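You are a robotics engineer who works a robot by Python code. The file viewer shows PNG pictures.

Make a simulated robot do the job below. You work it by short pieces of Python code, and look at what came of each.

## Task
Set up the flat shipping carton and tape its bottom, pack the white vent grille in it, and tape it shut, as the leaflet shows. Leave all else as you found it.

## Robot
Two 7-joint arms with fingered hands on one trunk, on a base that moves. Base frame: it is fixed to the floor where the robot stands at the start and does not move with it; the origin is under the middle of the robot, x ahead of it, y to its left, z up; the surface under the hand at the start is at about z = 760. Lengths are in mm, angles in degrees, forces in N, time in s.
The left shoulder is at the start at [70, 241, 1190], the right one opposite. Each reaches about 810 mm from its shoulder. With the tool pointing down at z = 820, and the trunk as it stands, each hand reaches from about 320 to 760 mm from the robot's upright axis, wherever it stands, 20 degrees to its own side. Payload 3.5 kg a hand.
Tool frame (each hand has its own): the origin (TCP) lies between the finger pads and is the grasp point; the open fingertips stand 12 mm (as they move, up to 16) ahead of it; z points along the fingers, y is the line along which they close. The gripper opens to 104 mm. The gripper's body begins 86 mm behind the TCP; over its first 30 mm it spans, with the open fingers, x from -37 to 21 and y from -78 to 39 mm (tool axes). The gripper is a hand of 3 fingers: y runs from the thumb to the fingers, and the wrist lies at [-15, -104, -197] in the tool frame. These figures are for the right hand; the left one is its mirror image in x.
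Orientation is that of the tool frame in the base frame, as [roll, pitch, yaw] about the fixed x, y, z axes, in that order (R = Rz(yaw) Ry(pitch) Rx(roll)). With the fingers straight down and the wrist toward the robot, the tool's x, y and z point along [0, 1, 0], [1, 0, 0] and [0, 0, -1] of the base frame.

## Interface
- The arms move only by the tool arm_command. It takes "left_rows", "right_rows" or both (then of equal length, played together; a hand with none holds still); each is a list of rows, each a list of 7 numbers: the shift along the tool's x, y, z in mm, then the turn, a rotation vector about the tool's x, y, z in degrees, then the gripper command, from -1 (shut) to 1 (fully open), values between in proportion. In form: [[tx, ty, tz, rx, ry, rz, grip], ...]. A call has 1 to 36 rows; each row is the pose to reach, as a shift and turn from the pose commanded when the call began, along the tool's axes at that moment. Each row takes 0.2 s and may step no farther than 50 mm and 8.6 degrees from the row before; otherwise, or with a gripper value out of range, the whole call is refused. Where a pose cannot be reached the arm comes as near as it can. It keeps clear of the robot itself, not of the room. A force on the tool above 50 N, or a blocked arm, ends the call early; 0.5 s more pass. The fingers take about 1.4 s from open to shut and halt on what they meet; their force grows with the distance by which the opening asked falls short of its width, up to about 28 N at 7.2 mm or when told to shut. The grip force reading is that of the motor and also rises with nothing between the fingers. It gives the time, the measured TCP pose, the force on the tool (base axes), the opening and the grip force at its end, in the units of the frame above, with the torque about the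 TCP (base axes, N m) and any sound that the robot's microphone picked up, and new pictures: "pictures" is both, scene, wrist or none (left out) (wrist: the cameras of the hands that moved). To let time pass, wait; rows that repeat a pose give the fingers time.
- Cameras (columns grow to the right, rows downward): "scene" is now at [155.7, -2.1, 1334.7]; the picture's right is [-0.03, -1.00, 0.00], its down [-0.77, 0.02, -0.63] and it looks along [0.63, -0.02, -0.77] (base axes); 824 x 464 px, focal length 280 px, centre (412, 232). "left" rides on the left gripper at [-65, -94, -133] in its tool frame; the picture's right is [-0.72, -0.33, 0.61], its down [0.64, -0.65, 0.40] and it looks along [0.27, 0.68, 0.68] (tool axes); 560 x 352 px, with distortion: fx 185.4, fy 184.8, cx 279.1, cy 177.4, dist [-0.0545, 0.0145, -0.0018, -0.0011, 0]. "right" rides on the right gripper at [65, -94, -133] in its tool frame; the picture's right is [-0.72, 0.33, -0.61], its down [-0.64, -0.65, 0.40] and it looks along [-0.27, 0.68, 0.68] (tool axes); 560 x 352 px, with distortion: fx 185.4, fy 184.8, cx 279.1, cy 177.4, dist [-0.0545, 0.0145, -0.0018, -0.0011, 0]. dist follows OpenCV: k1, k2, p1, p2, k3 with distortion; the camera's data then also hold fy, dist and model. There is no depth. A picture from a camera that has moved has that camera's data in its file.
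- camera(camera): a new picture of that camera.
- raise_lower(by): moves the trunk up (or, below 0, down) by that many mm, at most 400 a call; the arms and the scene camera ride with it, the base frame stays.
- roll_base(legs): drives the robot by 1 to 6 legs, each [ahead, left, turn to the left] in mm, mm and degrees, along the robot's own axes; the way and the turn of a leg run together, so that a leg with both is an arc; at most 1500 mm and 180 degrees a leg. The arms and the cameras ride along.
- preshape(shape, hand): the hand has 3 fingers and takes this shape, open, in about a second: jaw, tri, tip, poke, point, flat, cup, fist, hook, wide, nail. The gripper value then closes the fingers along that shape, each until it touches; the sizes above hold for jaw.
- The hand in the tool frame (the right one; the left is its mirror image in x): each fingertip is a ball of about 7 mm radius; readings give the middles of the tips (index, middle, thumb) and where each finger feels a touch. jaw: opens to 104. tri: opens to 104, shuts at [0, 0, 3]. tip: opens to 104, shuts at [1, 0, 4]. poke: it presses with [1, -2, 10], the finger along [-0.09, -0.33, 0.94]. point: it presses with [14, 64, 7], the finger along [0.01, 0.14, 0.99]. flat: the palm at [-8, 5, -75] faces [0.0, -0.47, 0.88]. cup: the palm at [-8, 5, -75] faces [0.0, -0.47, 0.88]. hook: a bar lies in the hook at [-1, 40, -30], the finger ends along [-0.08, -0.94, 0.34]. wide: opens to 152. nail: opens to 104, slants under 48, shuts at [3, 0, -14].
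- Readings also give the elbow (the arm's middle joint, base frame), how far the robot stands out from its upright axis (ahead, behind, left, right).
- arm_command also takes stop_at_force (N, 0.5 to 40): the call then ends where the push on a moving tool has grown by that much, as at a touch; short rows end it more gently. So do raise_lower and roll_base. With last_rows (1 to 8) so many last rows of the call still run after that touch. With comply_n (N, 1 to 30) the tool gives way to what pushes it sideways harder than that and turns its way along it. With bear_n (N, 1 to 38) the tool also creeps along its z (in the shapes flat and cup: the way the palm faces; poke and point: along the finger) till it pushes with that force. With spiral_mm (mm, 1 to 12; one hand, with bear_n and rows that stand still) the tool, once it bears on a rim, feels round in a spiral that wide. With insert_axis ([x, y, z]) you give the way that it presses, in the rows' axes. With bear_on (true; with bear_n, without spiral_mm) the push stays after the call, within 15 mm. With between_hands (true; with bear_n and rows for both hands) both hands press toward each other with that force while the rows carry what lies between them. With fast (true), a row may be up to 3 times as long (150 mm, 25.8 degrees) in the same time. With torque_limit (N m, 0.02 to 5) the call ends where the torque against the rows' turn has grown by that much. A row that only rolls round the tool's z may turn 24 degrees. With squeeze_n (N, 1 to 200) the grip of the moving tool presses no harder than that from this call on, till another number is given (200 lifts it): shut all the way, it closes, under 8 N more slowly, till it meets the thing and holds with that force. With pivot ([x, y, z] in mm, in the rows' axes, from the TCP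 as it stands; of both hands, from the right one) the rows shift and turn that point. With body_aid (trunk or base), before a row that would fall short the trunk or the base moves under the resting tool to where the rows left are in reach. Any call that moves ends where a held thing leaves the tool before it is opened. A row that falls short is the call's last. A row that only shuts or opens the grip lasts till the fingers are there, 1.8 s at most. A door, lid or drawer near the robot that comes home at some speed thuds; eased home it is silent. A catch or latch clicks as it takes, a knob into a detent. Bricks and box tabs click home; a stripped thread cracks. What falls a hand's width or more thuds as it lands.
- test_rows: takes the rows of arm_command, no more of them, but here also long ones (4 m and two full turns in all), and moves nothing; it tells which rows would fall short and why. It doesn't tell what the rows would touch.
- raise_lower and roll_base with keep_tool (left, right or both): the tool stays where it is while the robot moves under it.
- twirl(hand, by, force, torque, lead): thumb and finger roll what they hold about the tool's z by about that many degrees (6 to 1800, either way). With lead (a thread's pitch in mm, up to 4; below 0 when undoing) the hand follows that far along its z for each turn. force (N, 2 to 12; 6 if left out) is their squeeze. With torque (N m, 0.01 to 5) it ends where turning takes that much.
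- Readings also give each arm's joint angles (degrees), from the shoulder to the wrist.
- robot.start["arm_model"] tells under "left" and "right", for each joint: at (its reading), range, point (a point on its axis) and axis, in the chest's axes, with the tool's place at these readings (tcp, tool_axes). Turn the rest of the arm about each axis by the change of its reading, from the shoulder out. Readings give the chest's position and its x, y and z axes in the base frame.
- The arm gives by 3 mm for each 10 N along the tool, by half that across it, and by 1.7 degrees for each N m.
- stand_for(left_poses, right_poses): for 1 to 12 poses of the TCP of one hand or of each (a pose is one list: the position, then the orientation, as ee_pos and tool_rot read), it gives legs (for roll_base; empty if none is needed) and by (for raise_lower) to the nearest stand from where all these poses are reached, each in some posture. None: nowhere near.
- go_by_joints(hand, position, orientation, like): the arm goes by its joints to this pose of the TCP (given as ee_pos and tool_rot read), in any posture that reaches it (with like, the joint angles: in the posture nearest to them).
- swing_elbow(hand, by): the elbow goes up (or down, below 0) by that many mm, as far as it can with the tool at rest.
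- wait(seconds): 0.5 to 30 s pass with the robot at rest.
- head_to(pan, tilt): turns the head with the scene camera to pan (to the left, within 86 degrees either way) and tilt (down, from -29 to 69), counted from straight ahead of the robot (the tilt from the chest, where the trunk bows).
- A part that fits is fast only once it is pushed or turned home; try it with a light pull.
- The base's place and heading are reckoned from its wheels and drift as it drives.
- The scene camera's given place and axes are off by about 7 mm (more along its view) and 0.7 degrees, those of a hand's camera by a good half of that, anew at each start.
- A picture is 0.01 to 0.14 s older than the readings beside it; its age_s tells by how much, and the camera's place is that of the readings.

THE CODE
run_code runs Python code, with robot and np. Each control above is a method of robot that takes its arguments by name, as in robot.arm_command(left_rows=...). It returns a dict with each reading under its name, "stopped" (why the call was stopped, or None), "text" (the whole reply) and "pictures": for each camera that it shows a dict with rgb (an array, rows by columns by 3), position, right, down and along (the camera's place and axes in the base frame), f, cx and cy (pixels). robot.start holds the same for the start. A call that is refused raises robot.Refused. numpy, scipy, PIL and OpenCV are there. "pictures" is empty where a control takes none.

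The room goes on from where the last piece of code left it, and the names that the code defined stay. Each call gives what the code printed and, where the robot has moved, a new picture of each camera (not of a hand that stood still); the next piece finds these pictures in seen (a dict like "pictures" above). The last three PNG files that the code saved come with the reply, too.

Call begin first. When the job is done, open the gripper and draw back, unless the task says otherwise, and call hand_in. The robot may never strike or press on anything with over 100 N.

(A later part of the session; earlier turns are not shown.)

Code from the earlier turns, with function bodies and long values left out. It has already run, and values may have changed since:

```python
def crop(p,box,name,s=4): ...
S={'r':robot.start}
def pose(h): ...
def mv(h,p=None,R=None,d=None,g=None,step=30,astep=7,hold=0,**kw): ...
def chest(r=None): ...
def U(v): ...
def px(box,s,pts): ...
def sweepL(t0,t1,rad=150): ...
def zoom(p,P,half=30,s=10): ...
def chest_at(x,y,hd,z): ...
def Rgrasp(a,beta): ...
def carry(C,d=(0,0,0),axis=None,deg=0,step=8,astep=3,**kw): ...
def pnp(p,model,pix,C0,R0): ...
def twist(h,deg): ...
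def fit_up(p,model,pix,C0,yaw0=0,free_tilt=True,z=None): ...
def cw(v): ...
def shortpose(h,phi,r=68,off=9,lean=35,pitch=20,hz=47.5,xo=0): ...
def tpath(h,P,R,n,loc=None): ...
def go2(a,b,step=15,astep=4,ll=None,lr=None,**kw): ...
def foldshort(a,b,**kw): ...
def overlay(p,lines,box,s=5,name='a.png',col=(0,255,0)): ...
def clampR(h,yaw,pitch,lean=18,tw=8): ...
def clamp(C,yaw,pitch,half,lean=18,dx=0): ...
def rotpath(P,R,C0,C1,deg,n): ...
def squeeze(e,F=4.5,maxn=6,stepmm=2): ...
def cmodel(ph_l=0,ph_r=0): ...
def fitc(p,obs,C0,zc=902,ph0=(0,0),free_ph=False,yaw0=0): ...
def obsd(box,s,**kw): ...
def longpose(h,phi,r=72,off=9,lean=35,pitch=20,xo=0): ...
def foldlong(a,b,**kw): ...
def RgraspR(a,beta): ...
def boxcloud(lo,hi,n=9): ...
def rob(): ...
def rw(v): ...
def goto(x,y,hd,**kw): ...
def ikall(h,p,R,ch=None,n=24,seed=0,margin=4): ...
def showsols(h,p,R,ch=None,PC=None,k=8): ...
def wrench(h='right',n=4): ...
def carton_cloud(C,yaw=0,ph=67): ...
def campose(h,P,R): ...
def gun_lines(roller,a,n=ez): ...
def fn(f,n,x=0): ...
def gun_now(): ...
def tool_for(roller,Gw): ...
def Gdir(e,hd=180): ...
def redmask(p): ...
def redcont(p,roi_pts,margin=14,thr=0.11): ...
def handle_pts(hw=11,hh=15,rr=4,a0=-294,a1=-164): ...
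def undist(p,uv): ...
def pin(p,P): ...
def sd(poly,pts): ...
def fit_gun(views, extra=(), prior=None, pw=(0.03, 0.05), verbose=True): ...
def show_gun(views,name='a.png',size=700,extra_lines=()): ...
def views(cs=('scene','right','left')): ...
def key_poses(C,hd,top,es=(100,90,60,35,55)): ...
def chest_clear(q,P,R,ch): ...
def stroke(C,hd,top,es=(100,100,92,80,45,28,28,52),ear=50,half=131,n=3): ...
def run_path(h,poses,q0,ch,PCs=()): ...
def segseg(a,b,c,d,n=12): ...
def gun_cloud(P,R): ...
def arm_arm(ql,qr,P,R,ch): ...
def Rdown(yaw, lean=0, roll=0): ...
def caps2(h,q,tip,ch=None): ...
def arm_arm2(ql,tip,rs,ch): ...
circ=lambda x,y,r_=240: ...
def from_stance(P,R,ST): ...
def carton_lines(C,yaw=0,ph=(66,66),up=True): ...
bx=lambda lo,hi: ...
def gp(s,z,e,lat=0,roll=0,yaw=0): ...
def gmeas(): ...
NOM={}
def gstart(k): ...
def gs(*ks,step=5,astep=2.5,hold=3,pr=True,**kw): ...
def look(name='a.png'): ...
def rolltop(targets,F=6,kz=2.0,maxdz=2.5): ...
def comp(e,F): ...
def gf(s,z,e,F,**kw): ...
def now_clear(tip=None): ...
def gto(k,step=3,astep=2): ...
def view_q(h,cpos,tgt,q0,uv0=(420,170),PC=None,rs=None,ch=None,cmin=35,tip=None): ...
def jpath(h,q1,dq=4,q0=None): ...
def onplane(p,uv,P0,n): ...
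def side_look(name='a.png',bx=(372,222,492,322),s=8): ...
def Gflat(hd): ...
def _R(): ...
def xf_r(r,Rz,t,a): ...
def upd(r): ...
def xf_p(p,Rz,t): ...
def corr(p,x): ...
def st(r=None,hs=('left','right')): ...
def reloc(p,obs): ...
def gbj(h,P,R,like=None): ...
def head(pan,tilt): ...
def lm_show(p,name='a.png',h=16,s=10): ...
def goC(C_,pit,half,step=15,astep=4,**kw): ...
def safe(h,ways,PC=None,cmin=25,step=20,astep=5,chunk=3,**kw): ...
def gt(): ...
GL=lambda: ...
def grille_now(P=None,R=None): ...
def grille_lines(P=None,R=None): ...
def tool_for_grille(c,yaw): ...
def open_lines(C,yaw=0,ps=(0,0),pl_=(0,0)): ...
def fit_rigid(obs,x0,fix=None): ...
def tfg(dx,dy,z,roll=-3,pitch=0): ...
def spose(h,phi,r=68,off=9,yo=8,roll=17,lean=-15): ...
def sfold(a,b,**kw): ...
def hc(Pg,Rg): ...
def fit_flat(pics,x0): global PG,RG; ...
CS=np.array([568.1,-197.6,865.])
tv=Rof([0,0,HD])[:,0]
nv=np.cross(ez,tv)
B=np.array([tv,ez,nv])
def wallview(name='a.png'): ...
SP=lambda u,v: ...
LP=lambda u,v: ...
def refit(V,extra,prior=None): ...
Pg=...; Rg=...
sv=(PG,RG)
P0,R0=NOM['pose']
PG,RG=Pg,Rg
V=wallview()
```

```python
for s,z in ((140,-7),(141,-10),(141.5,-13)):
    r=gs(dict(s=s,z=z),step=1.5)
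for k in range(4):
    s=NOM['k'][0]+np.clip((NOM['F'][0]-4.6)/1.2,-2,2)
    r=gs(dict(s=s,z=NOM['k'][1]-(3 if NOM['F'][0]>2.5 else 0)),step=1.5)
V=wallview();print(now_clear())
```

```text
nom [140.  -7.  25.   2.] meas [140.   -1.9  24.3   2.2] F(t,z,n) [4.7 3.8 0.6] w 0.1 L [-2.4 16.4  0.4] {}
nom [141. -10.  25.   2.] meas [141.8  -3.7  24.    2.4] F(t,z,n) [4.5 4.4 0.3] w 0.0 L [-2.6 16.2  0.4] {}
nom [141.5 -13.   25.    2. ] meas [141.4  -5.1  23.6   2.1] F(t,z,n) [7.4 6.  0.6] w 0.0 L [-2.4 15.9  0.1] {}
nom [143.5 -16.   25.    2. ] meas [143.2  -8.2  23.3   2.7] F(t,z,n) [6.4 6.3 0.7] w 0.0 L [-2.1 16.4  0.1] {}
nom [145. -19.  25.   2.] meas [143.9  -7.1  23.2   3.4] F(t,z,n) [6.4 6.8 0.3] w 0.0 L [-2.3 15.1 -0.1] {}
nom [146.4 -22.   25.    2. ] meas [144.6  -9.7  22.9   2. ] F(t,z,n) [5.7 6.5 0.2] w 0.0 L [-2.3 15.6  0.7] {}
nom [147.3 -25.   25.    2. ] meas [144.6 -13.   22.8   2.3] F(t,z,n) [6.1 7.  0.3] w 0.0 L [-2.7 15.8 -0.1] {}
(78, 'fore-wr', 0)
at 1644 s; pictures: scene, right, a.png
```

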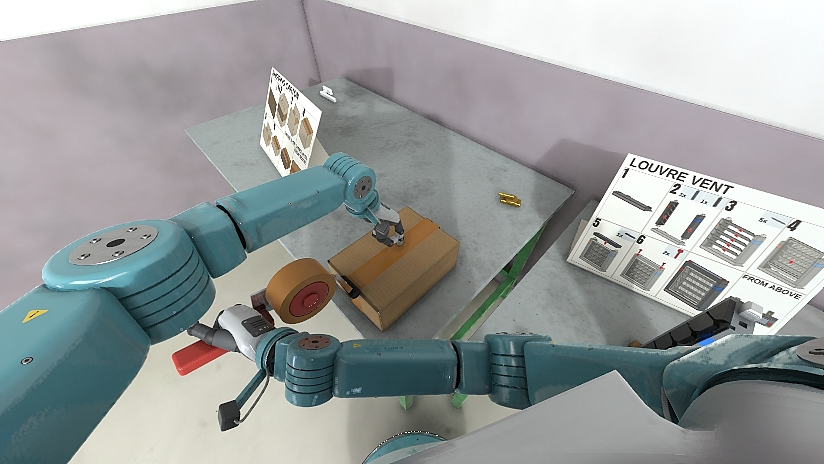

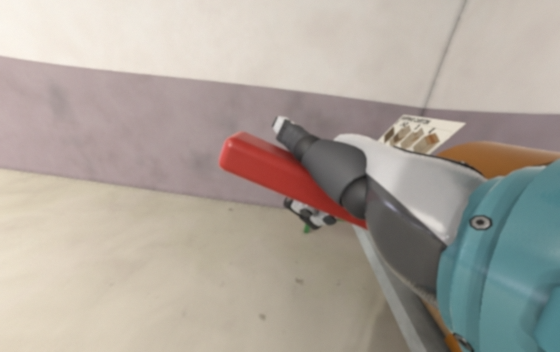

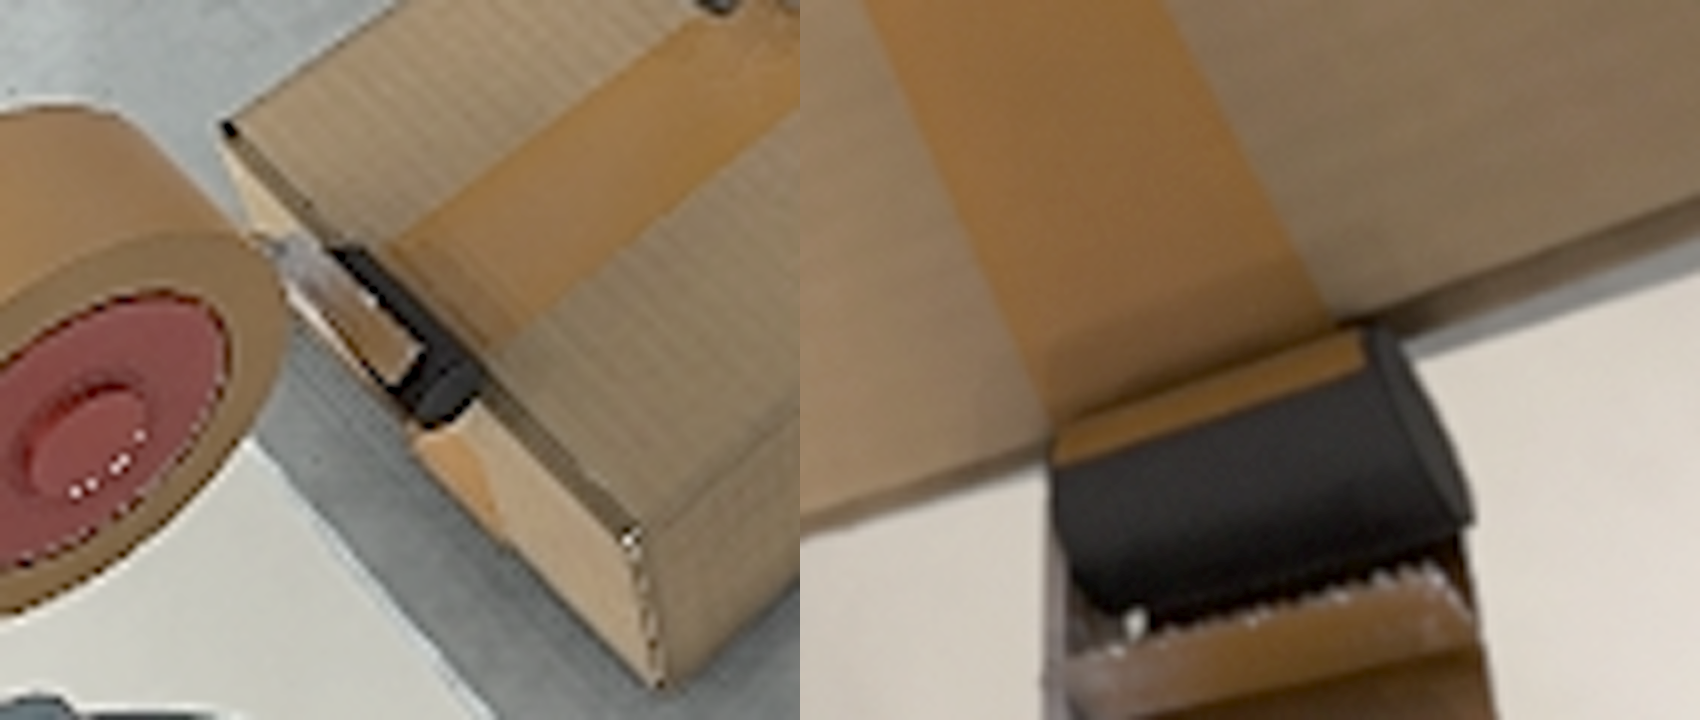

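```python
for s,z in ((146,-17),(145,-10),(146,-7),(147.5,-8),(148,-12),(146.5,-14)):
    r=gs(dict(s=s,z=z),step=1.5)
V=wallview();print(now_clear())
```

```text
nom [146. -17.  25.   2.] meas [143.2  -9.6  23.5   2.4] F(t,z,n) [ 2.6  4.4 -0. ] w 0.0 L [-2.8 16.3  0.5] {}
nom [145. -10.  25.   2.] meas [143.6  -7.8  24.4   1. ] F(t,z,n) [1.2 2.1 0.1] w 0.0 L [-2.5 16.   0.4] {}
nom [146.  -7.  25.   2.] meas [146.   -5.2  25.1   2.3] F(t,z,n) [0.2 0.3 0.1] w 0.0 L [-1.6 16.7  0.5] {}
nom [147.5  -8.   25.    2. ] meas [147.7  -7.9  25.1   2.1] F(t,z,n) [ 0.4  0.  -0.1] w 0.0 L [-1.2 17.2  0.7] {}
nom [148. -12.  25.   2.] meas [147.8 -12.5  25.2  -0.4] F(t,z,n) [-0.1 -0.   0.3] w 0.0 L [-1.1 17.  -0. ] {}
nom [146.5 -14.   25.    2. ] meas [146.5 -13.6  25.2   0.5] F(t,z,n) [ 0.1 -0.2 -0.2] w 0.0 L [-0.8 16.7  0.3] {}
(72, 'fore-wr', 0)
at 1652 s; pictures: scene, right, a.png
```

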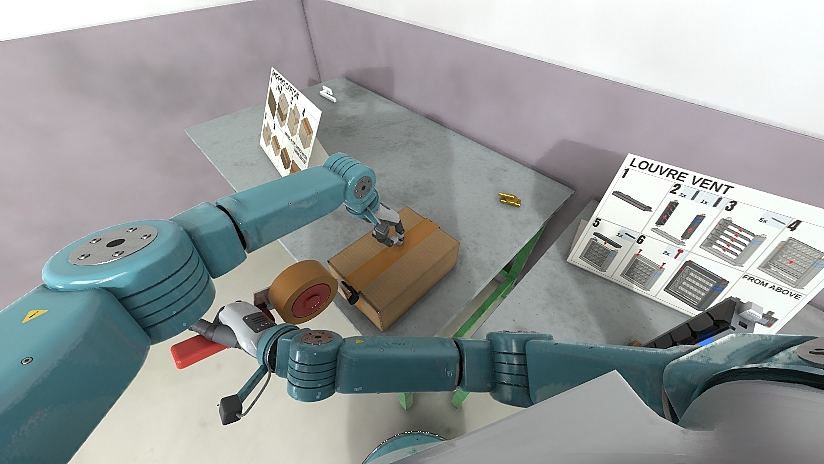

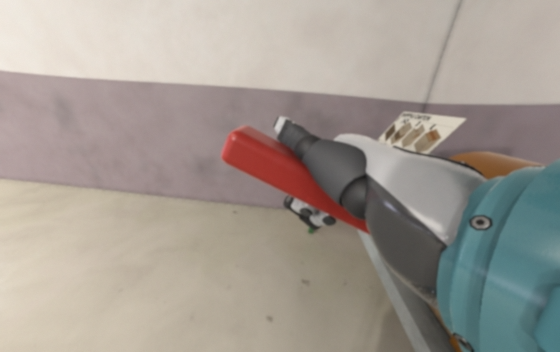

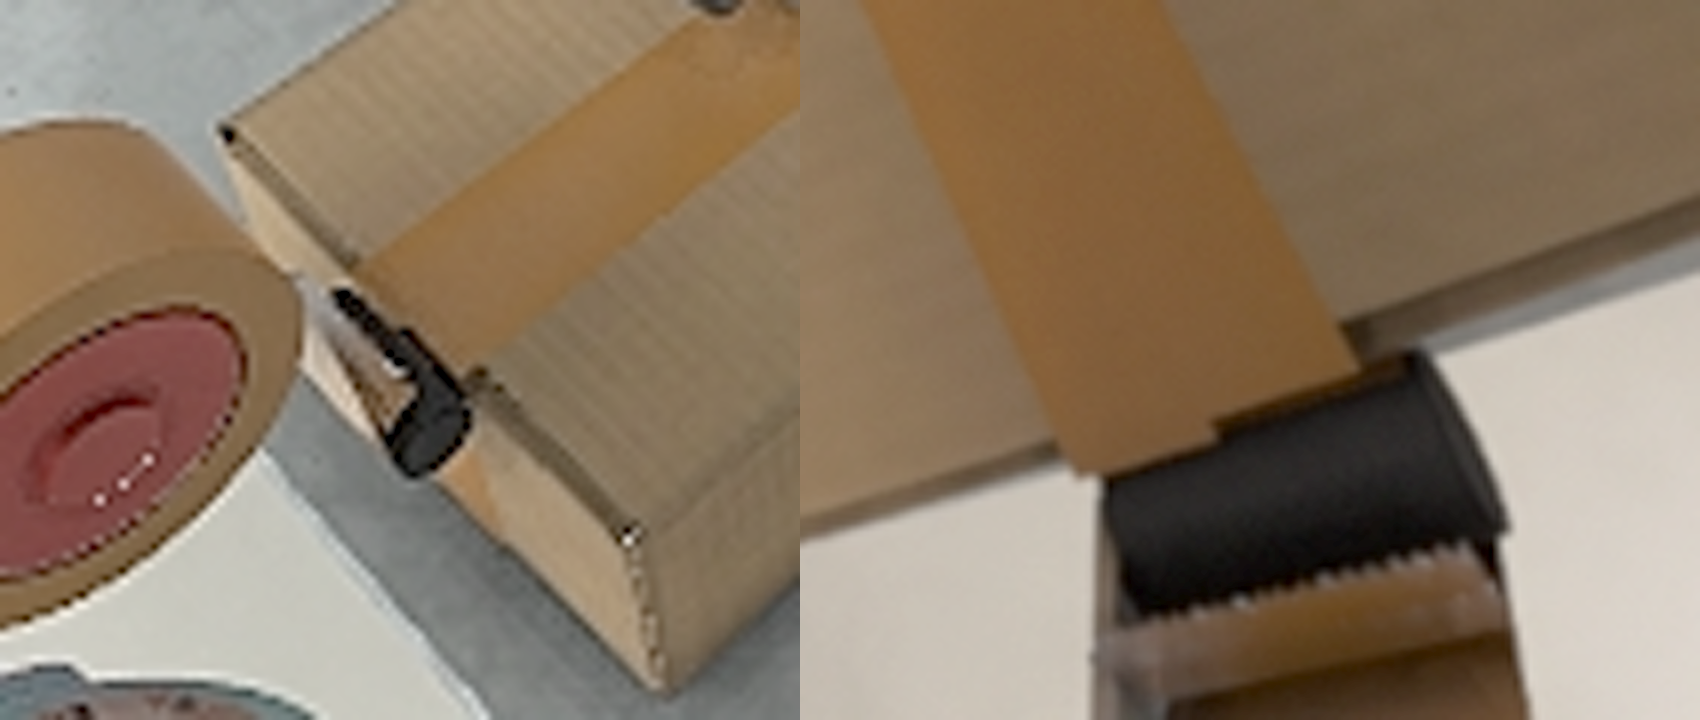

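```python
gs(dict(s=145,z=-15.5,lat=0),step=1.5)
for k in range(8):
    if NOM['F'][0]>4: break
    gs(dict(s=NOM['k'][0]-2),step=1.5)
V=wallview();print(now_clear())
```

```text
nom [145.  -15.5  25.    0. ] meas [144.6 -15.5  25.2  -1.6] F(t,z,n) [ 0.9 -0.1  0.1] w 0.0 L [-0.9 16.9  0.3] {}
nom [143.  -15.5  25.    0. ] meas [144.8 -16.5  25.3  -1.1] F(t,z,n) [ 1.9  0.3 -0.1] w 0.0 L [-1.5 16.2  0.4] {}
nom [141.  -15.5  25.    0. ] meas [143.2 -15.   25.3  -0.6] F(t,z,n) [2.4 0.2 0. ] w 0.0 L [-0.6 17.4  0.9] {}
nom [139.  -15.5  25.    0. ] meas [141.2 -15.5  25.5  -1. ] F(t,z,n) [3.3 0.2 0.1] w 0.0 L [-1.4 15.9  0.7] {}
nom [137.  -15.5  25.    0. ] meas [137.9 -16.7  25.5  -1.2] F(t,z,n) [3.8 0.1 0.1] w 0.0 L [-1.5 16.5  0.6] {}
nom [135.  -15.5  25.    0. ] meas [137.2 -16.6  25.6  -0. ] F(t,z,n) [ 4.2  0.3 -0. ] w 0.0 L [-1.6 16.8  0.5] {'heard': 'rip'}
(72, 'fore-wr', 0)
at 1660 s; pictures: scene, right, a.png
```

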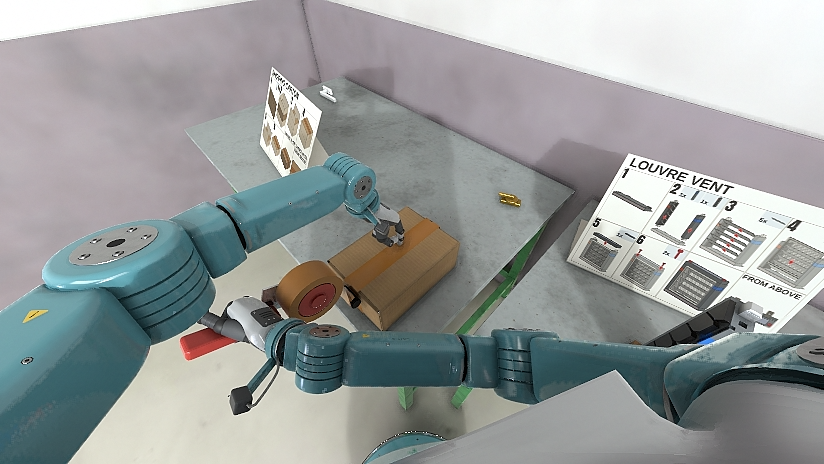

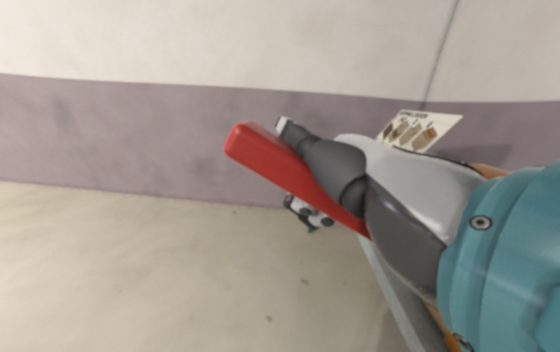

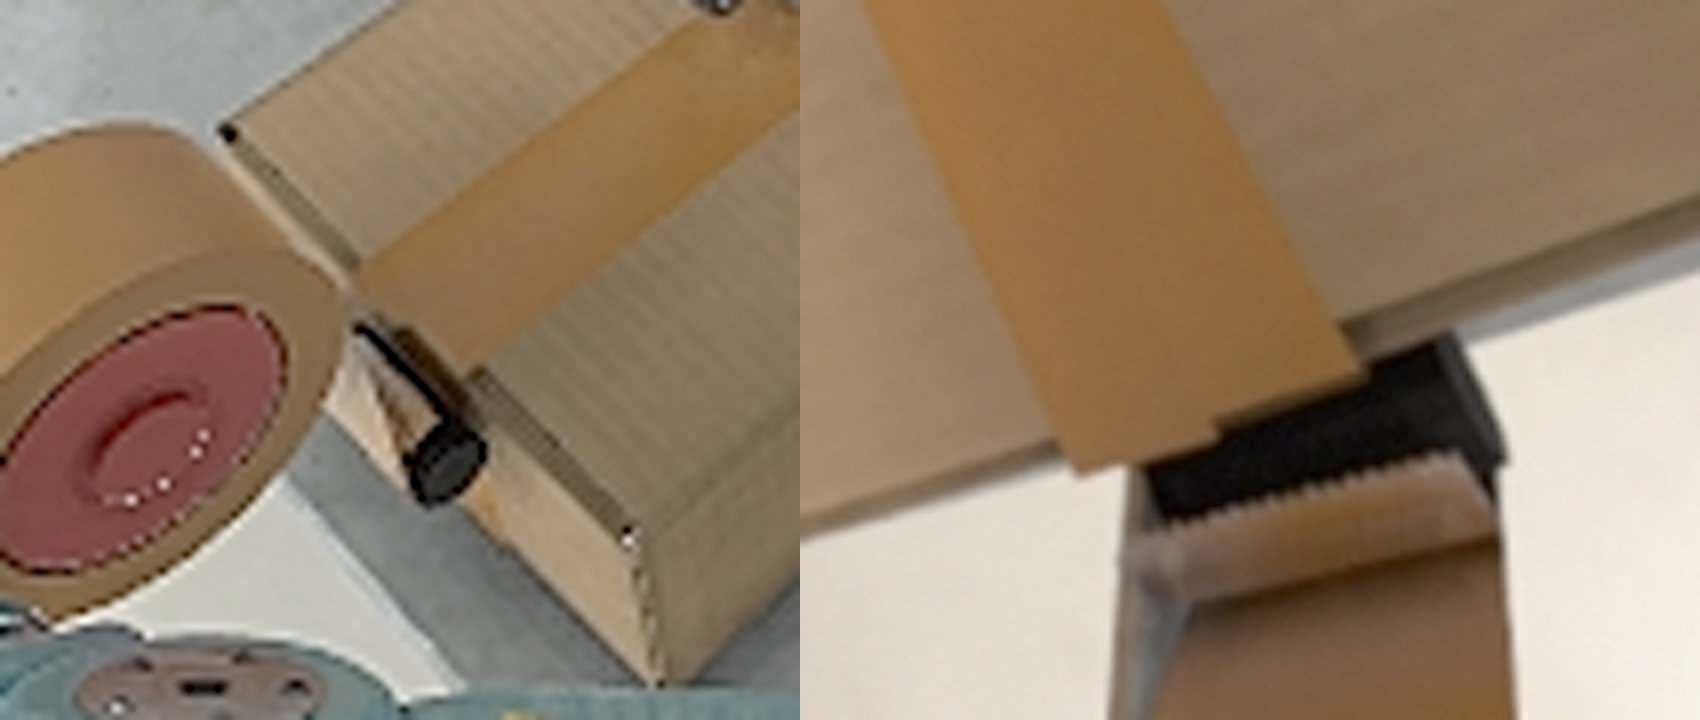

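```python
Pg,Rg=refit(V,[(0,[0,0,25],SP(452,467)),(1,[0,0,25],LP(1478,398)),(0,[-10.6,28.5,25],SP(443,418)),(1,[-10.6,28.5,25],LP(1455,455)),(1,[-10.6,28.5,-24],LP(1152,528))])
for z in (-22,-29,-36):
    s=NOM['k'][0]+np.clip((NOM['F'][0]-4.8)/0.4,-2,2)
    r=gs(dict(s=s,z=z),step=2.5)
    if NOM['F'][0]>8: break
V=wallview();print(now_clear())
```

```text
gun shift(a,u,n) [ 0.5 -0.2  1. ] rot [-3.3 -0.6 -4.5] roller moved (gun axes) [ -2.5 -16.8   5.4] npts [208, 0, 254]
roller [146.7 -30.7   5.3] blade [141.6  -0.8   3.7] roll [208.8  74.2   0.7] e 30.0 axis [-0.01  0.05  1.  ]
res [[-1.0, 1.8], [0.3, -1.4], [-0.6, -0.6], [0.7, -1.2], [-1.5, 1.4]]
nom [133.5 -22.   25.    0. ] meas [136.4 -22.2  25.7  -0.7] F(t,z,n) [4.6 0.4 0. ] w 0.0 L [-1.7 16.9  0.3] {}
nom [132.8 -29.   25.    0. ] meas [135.4 -28.4  25.7  -0.1] F(t,z,n) [4.3 0.2 0. ] w 0.0 L [-2.8 16.1  0.3] {'heard': 'rip'}
nom [131.5 -36.   25.    0. ] meas [132.8 -38.7  25.7   0.6] F(t,z,n) [ 4.7  0.2 -0. ] w 0.0 L [-2.5 16.5  0.3] {}
(90, 'fore-wr', 0)
at 1664 s; pictures: scene, right, a.png
```

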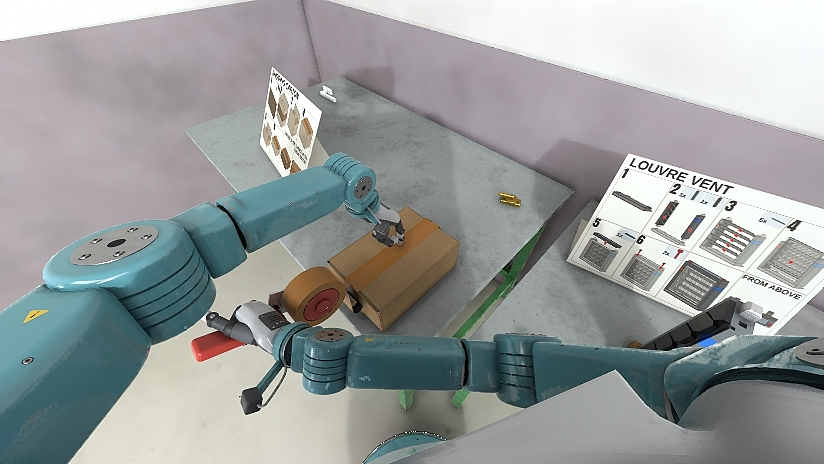

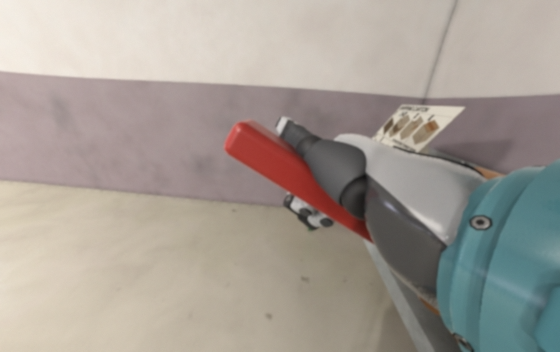

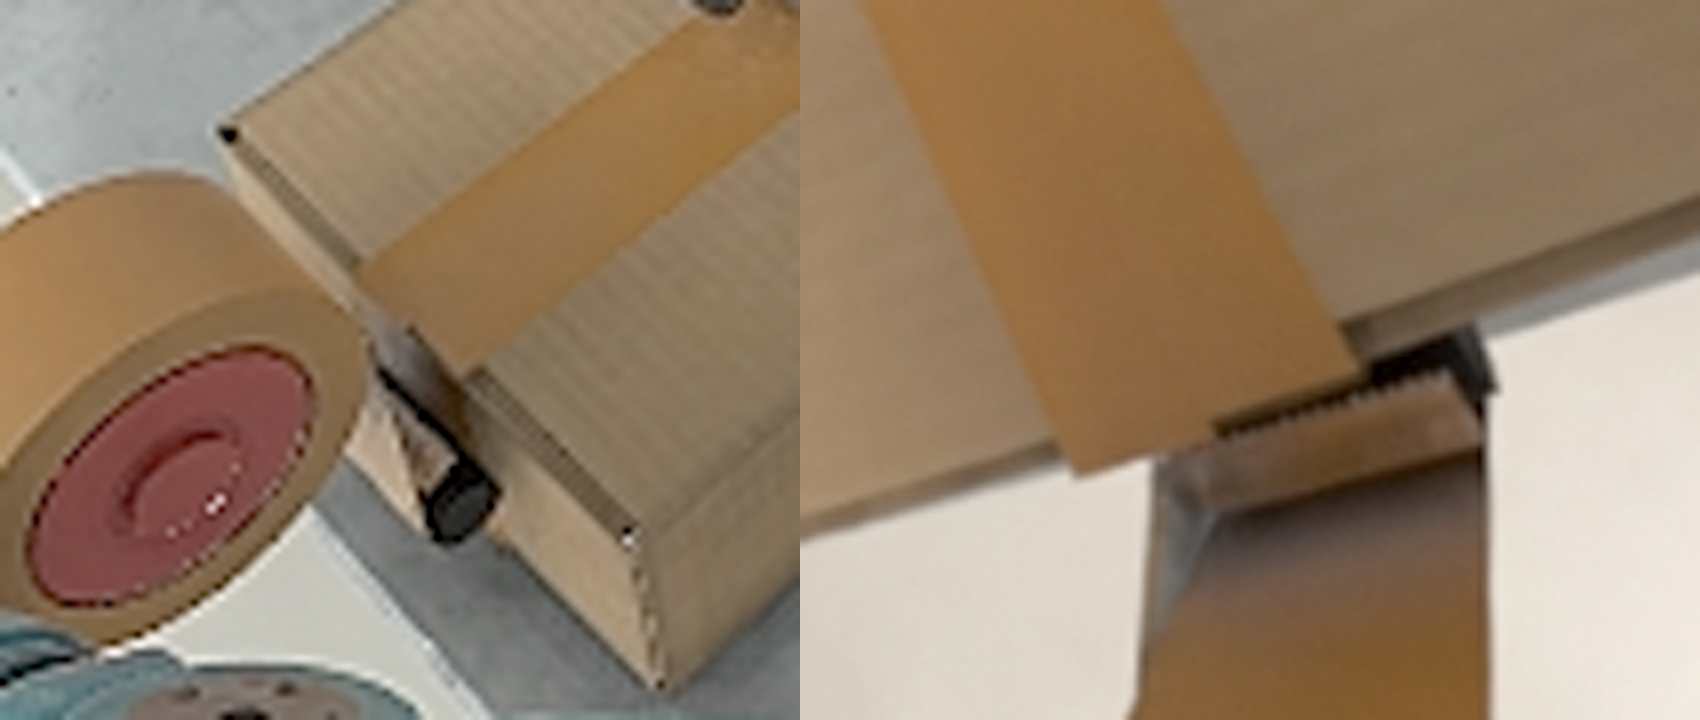

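```python
Pg,Rg=refit(V,[(0,[0,0,25],SP(467,505)),(0,[-10.6,28.5,25],SP(459,459)),(1,[-10.6,28.5,25],LP(1448,374))],prior=(Pg,Rg))
print('hub end on lat 27:',(B@(onplane(V[0][0],SP(467,505),CS+27*nv,nv)-CS)).round(1),' on s=144:',(B@(onplane(V[0][0],SP(467,505),CS+144*tv,tv)-CS)).round(1))
```

```text
gun shift(a,u,n) [-3.2  2.8  1.3] rot [ 1.4  0.3 -0.4] roller moved (gun axes) [-3.4  1.3 -0.5] npts [193, 0, 257]
roller [144.6 -50.    5.3] blade [139.3 -20.1   4.4] roll [205.8  55.6   2.4] e 30.5 axis [-0.    0.03  1.  ]
res [[-0.8, 0.5], [-0.1, -1.8], [0.4, -0.4]]
hub end on lat 27: [141.2 -56.9  27. ]  on s=144: [144.  -41.9  34.2]
at 1664 s; pictures: none, as the robot has not moved
```

```python
r=gs(dict(z=-41),step=2.5)
r=gs(dict(s=140,z=-47),dict(s=148,z=-54),step=2.5)
for k in ((151,-54,35),(153,-53,44),(154,-52,53)):
    r=gs(k,step=3,astep=1.5);c=now_clear();print('   ',c,S['r']['right_joint angles'])
    if np.hypot(*NOM['F'][:2])>1.5 or c[0]<15: break
V=wallview();Pg,Rg=refit(V,[])
```

```text
nom [131.5 -41.   25.    0. ] meas [133.9 -42.5  25.7  -0.3] F(t,z,n) [4.  0.4 0.1] w 0.0 L [-2.  16.5  0.5] {'heard': 'snap, rip'}
nom [148. -54.  25.   0.] meas [146.9 -53.5  25.1  -1.4] F(t,z,n) [ 0.3  0.1 -0.4] w 0.0 L [-1.5 16.7  0.2] {}
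nom [151. -54.  35.   0.] meas [153.2 -54.6  35.1   0.3] F(t,z,n) [0.2 0.3 0.3] w 0.0 L [-1.4 16.7  0.5] {}
    (83, 'fore-wr', 0) [28.6, 1.9, -69.9, 91.8, -19.8, -31.6, 97.1]
nom [153. -53.  44.   0.] meas [154.1 -53.2  44.1  -0.8] F(t,z,n) [ 0.3 -0.3  0.1] w 0.0 L [-0.3 17.4  1. ] {}
    (64, 'fore-wr', 0) [28.8, 5.8, -66.9, 96.4, -14.5, -27.8, 100.5]
nom [154. -52.  53.   0.] meas [154.1 -52.5  53.    0.1] F(t,z,n) [0.2 0.3 0.3] w 0.0 L [-0.4 17.5  0.4] {}
    (48, 'fore-gun', 0) [28.7, 9.6, -63.5, 100.1, -9.3, -23.3, 104.0]
gun shift(a,u,n) [ 0.9  2.8 -0.7] rot [ 0.1 -0.6  1.3] roller moved (gun axes) [1.6 7.9 1.6] npts [154, 37, 252]
roller [146.9 -49.    1.8] blade [131.1 -23.    1.8] roll [165.7  71.6   0.9] e 51.7 axis [0.01 0.01 1.  ]
res []
at 1675 s; pictures: scene, right, a.png
```

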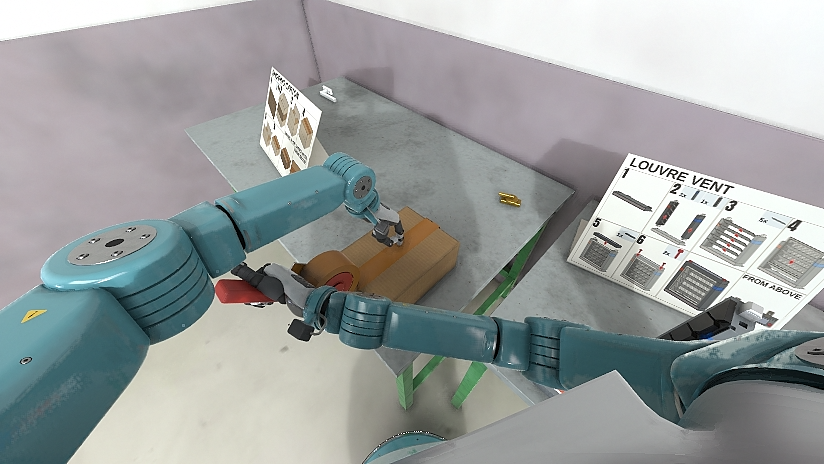

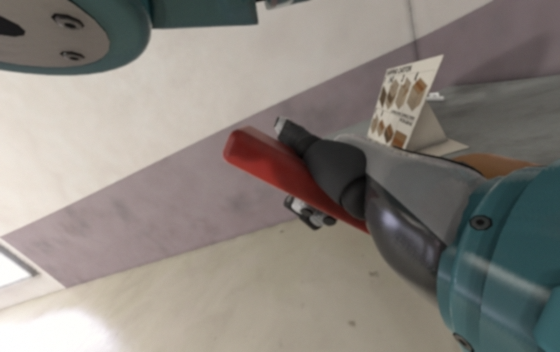

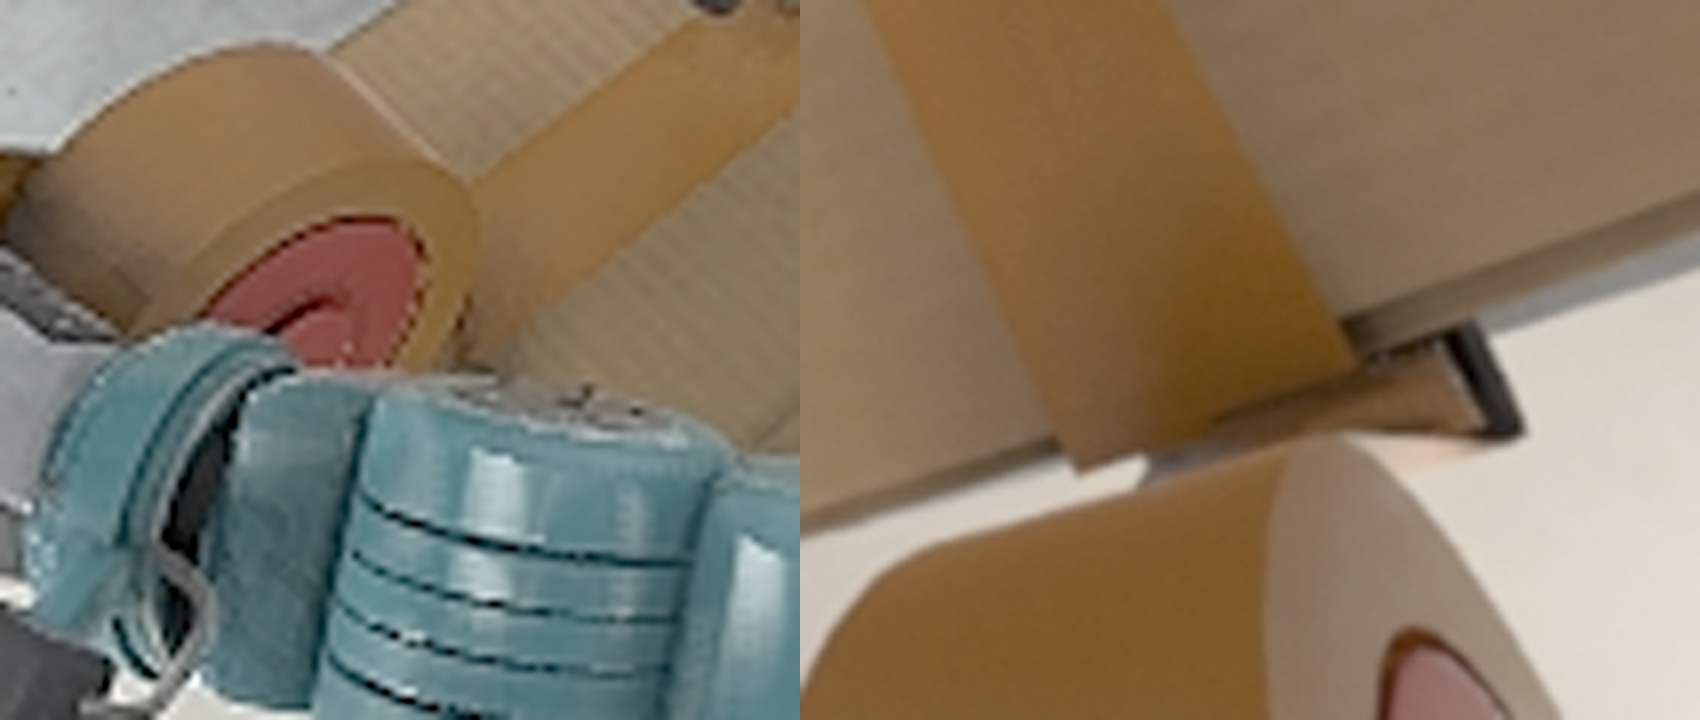

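```python
for k in ((156,-54,42),(160,-56,30),(166,-58,24)):
    r=gs(k,step=3,astep=1.5)
V=wallview();crop(V[0][0],(325,270,385,330),'b.png',14)
```

```text
nom [156. -54.  42.   0.] meas [154.8 -54.4  42.1   0.4] F(t,z,n) [ 0.3 -0.1  0.1] w 0.0 L [-0.7 17.5  0.2] {}
nom [160. -56.  30.   0.] meas [159.5 -54.2  30.   -0.5] F(t,z,n) [0.1 0.1 0.1] w 0.0 L [-1.  16.7  0.6] {}
nom [166. -58.  24.   0.] meas [167.  -58.6  24.2  -1.4] F(t,z,n) [ 0.2 -0.1  0.1] w 0.0 L [-1.1 16.4  0.7] {}
at 1681 s; pictures: scene, right, left, a.png, b.png
```

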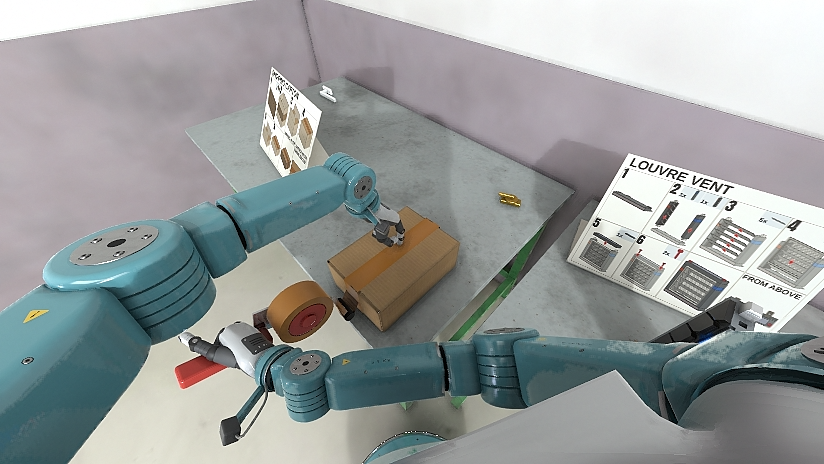

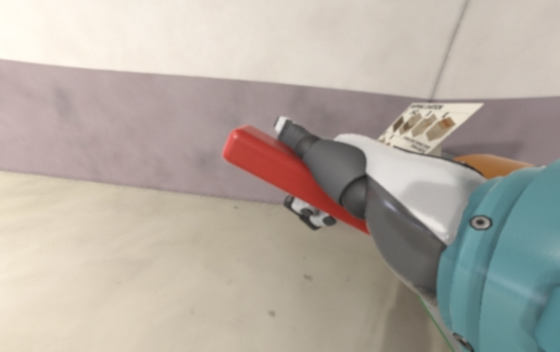

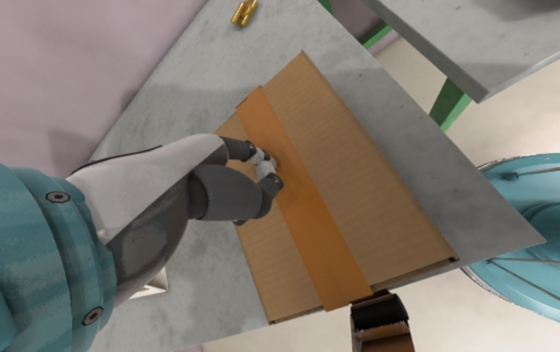

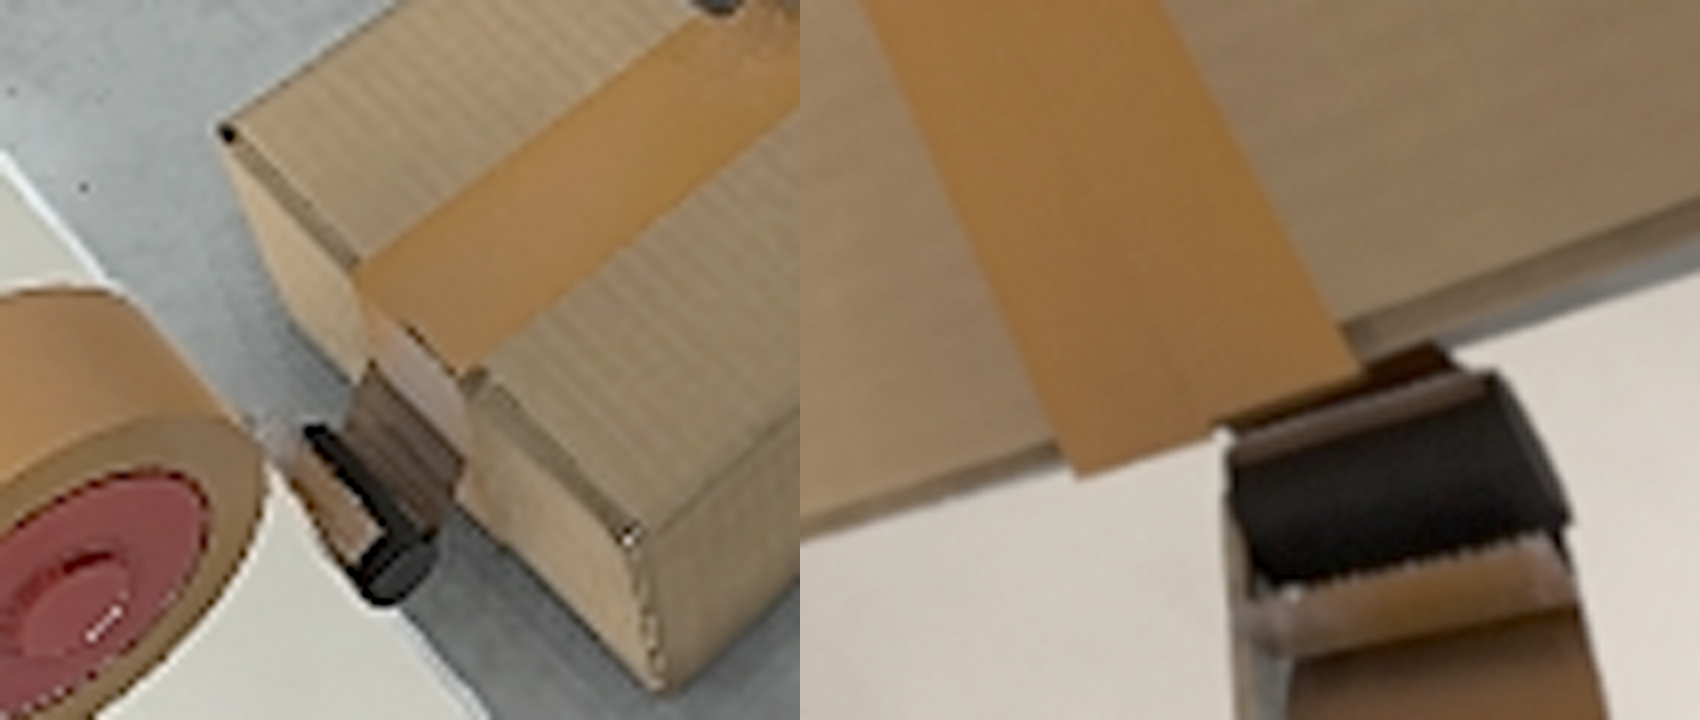

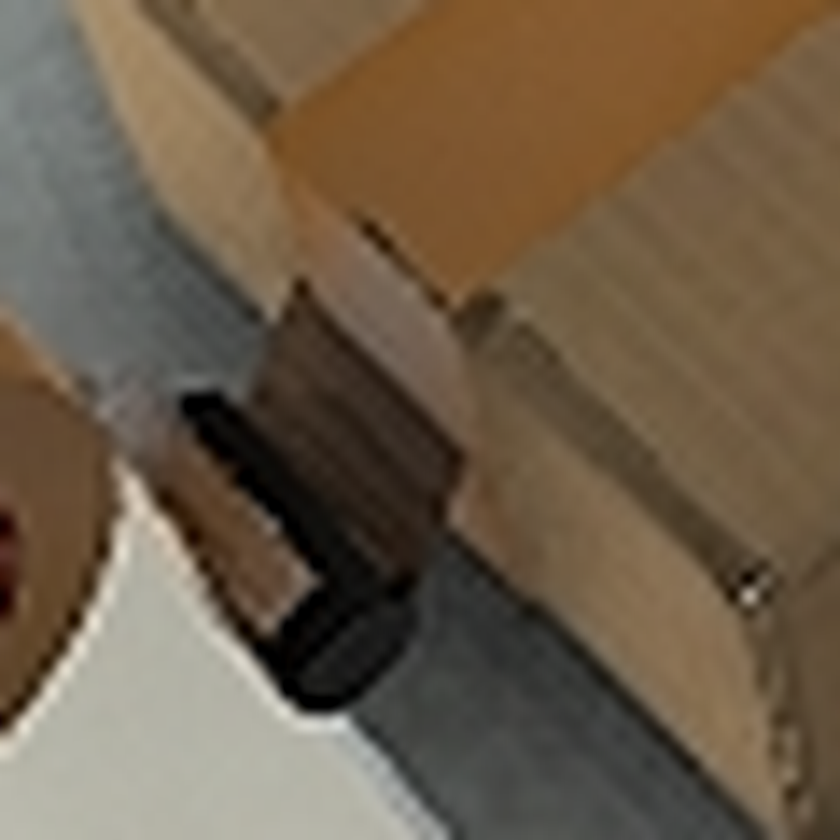

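```python
for k in ((158,-55,32),(155,-54,43),(154,-53,54)):
    r=gs(k,step=3,astep=1.5)
OFF=np.array([0.,0.])
for s in (150,147,144,141,138,135,132,129):
    F=max(0,(147-s)/6.);r=gs(dict(s=s,z=-53+1.6*F,e=54-0.85*F),step=1.5,astep=1)
    if r.get('heard') or NOM['F'][0]>5: break
V=wallview();print(now_clear())
```

```text
nom [158. -55.  32.   0.] meas [159.5 -54.5  32.2   0. ] F(t,z,n) [ 0.1 -0.1  0. ] w 0.0 L [-1.1 16.7  0.9] {}
nom [155. -54.  43.   0.] meas [155.4 -53.4  43.    0.2] F(t,z,n) [-0.1  0.1 -0.1] w 0.0 L [-1.  15.9  1.1] {}
nom [154. -53.  54.   0.] meas [154.2 -52.8  53.9  -1. ] F(t,z,n) [-0.2 -0.1  0.1] w 0.0 L [-0.3 16.9  0.5] {}
nom [150. -53.  54.   0.] meas [149.3 -51.7  54.   -3. ] F(t,z,n) [0.3 0.  0.1] w 0.0 L [ 0.2 17.5  0.8] {}
nom [147. -53.  54.   0.] meas [147.3 -53.3  54.   -0.7] F(t,z,n) [0.5 0.4 0. ] w 0.0 L [-0.8 16.9  0.6] {}
nom [144.  -52.2  53.6   0. ] meas [145.1 -53.1  53.8  -0.4] F(t,z,n) [1.8 0.7 0.1] w 0.0 L [-0.8 16.6  0.1] {'heard': 'snap'}
(44, 'fore-gun', 0)
at 1692 s; pictures: scene, right, a.png
```

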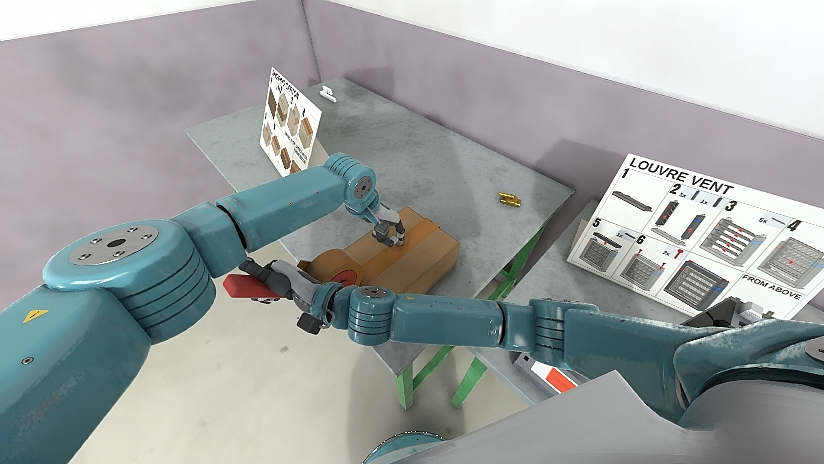

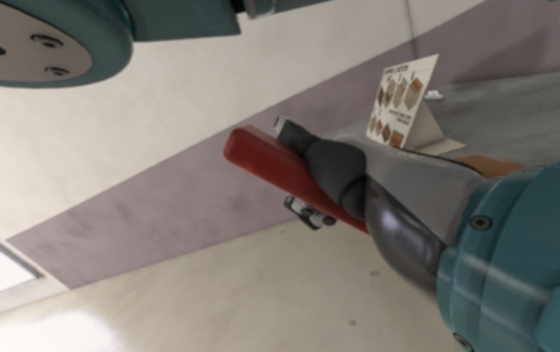

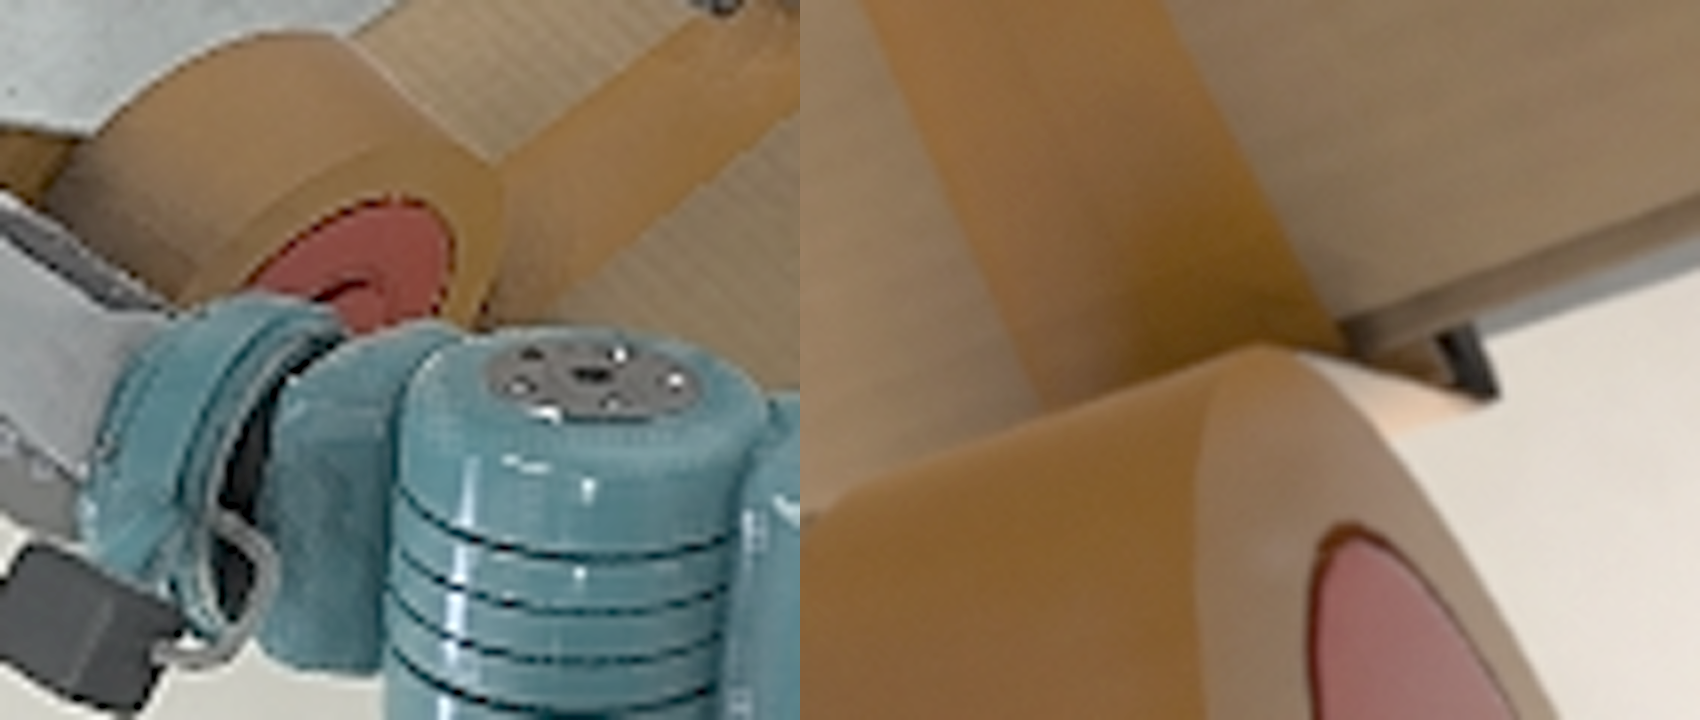

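```python
gs((156,-53,53),step=3);gs((170,-55,40),step=4);gs((190,-58,27),step=5)
V=wallview();crop(V[0][0],(325,270,385,330),'b.png',14);print(now_clear(),round(chest_clear(S['r']['right_joint angles'],*pose('right'),chest())))
```

```text
nom [156. -53.  53.   0.] meas [154.8 -52.9  52.9  -1.3] F(t,z,n) [ 0.2  0.  -0.2] w 0.0 L [-0.3 16.6  0.8] {}
nom [170. -55.  40.   0.] meas [170.  -54.3  39.9   0.2] F(t,z,n) [ 0.1  0.1 -0. ] w 0.0 L [-1.  16.8  0.2] {}
nom [190. -58.  27.   0.] meas [191.3 -56.9  26.8  -1.6] F(t,z,n) [ 0.1 -0.3  0.1] w 0.0 L [-1.  16.9  0.4] {}
(114, 'fore-wr', 0) 51
at 1698 s; pictures: scene, right, a.png, b.png
```

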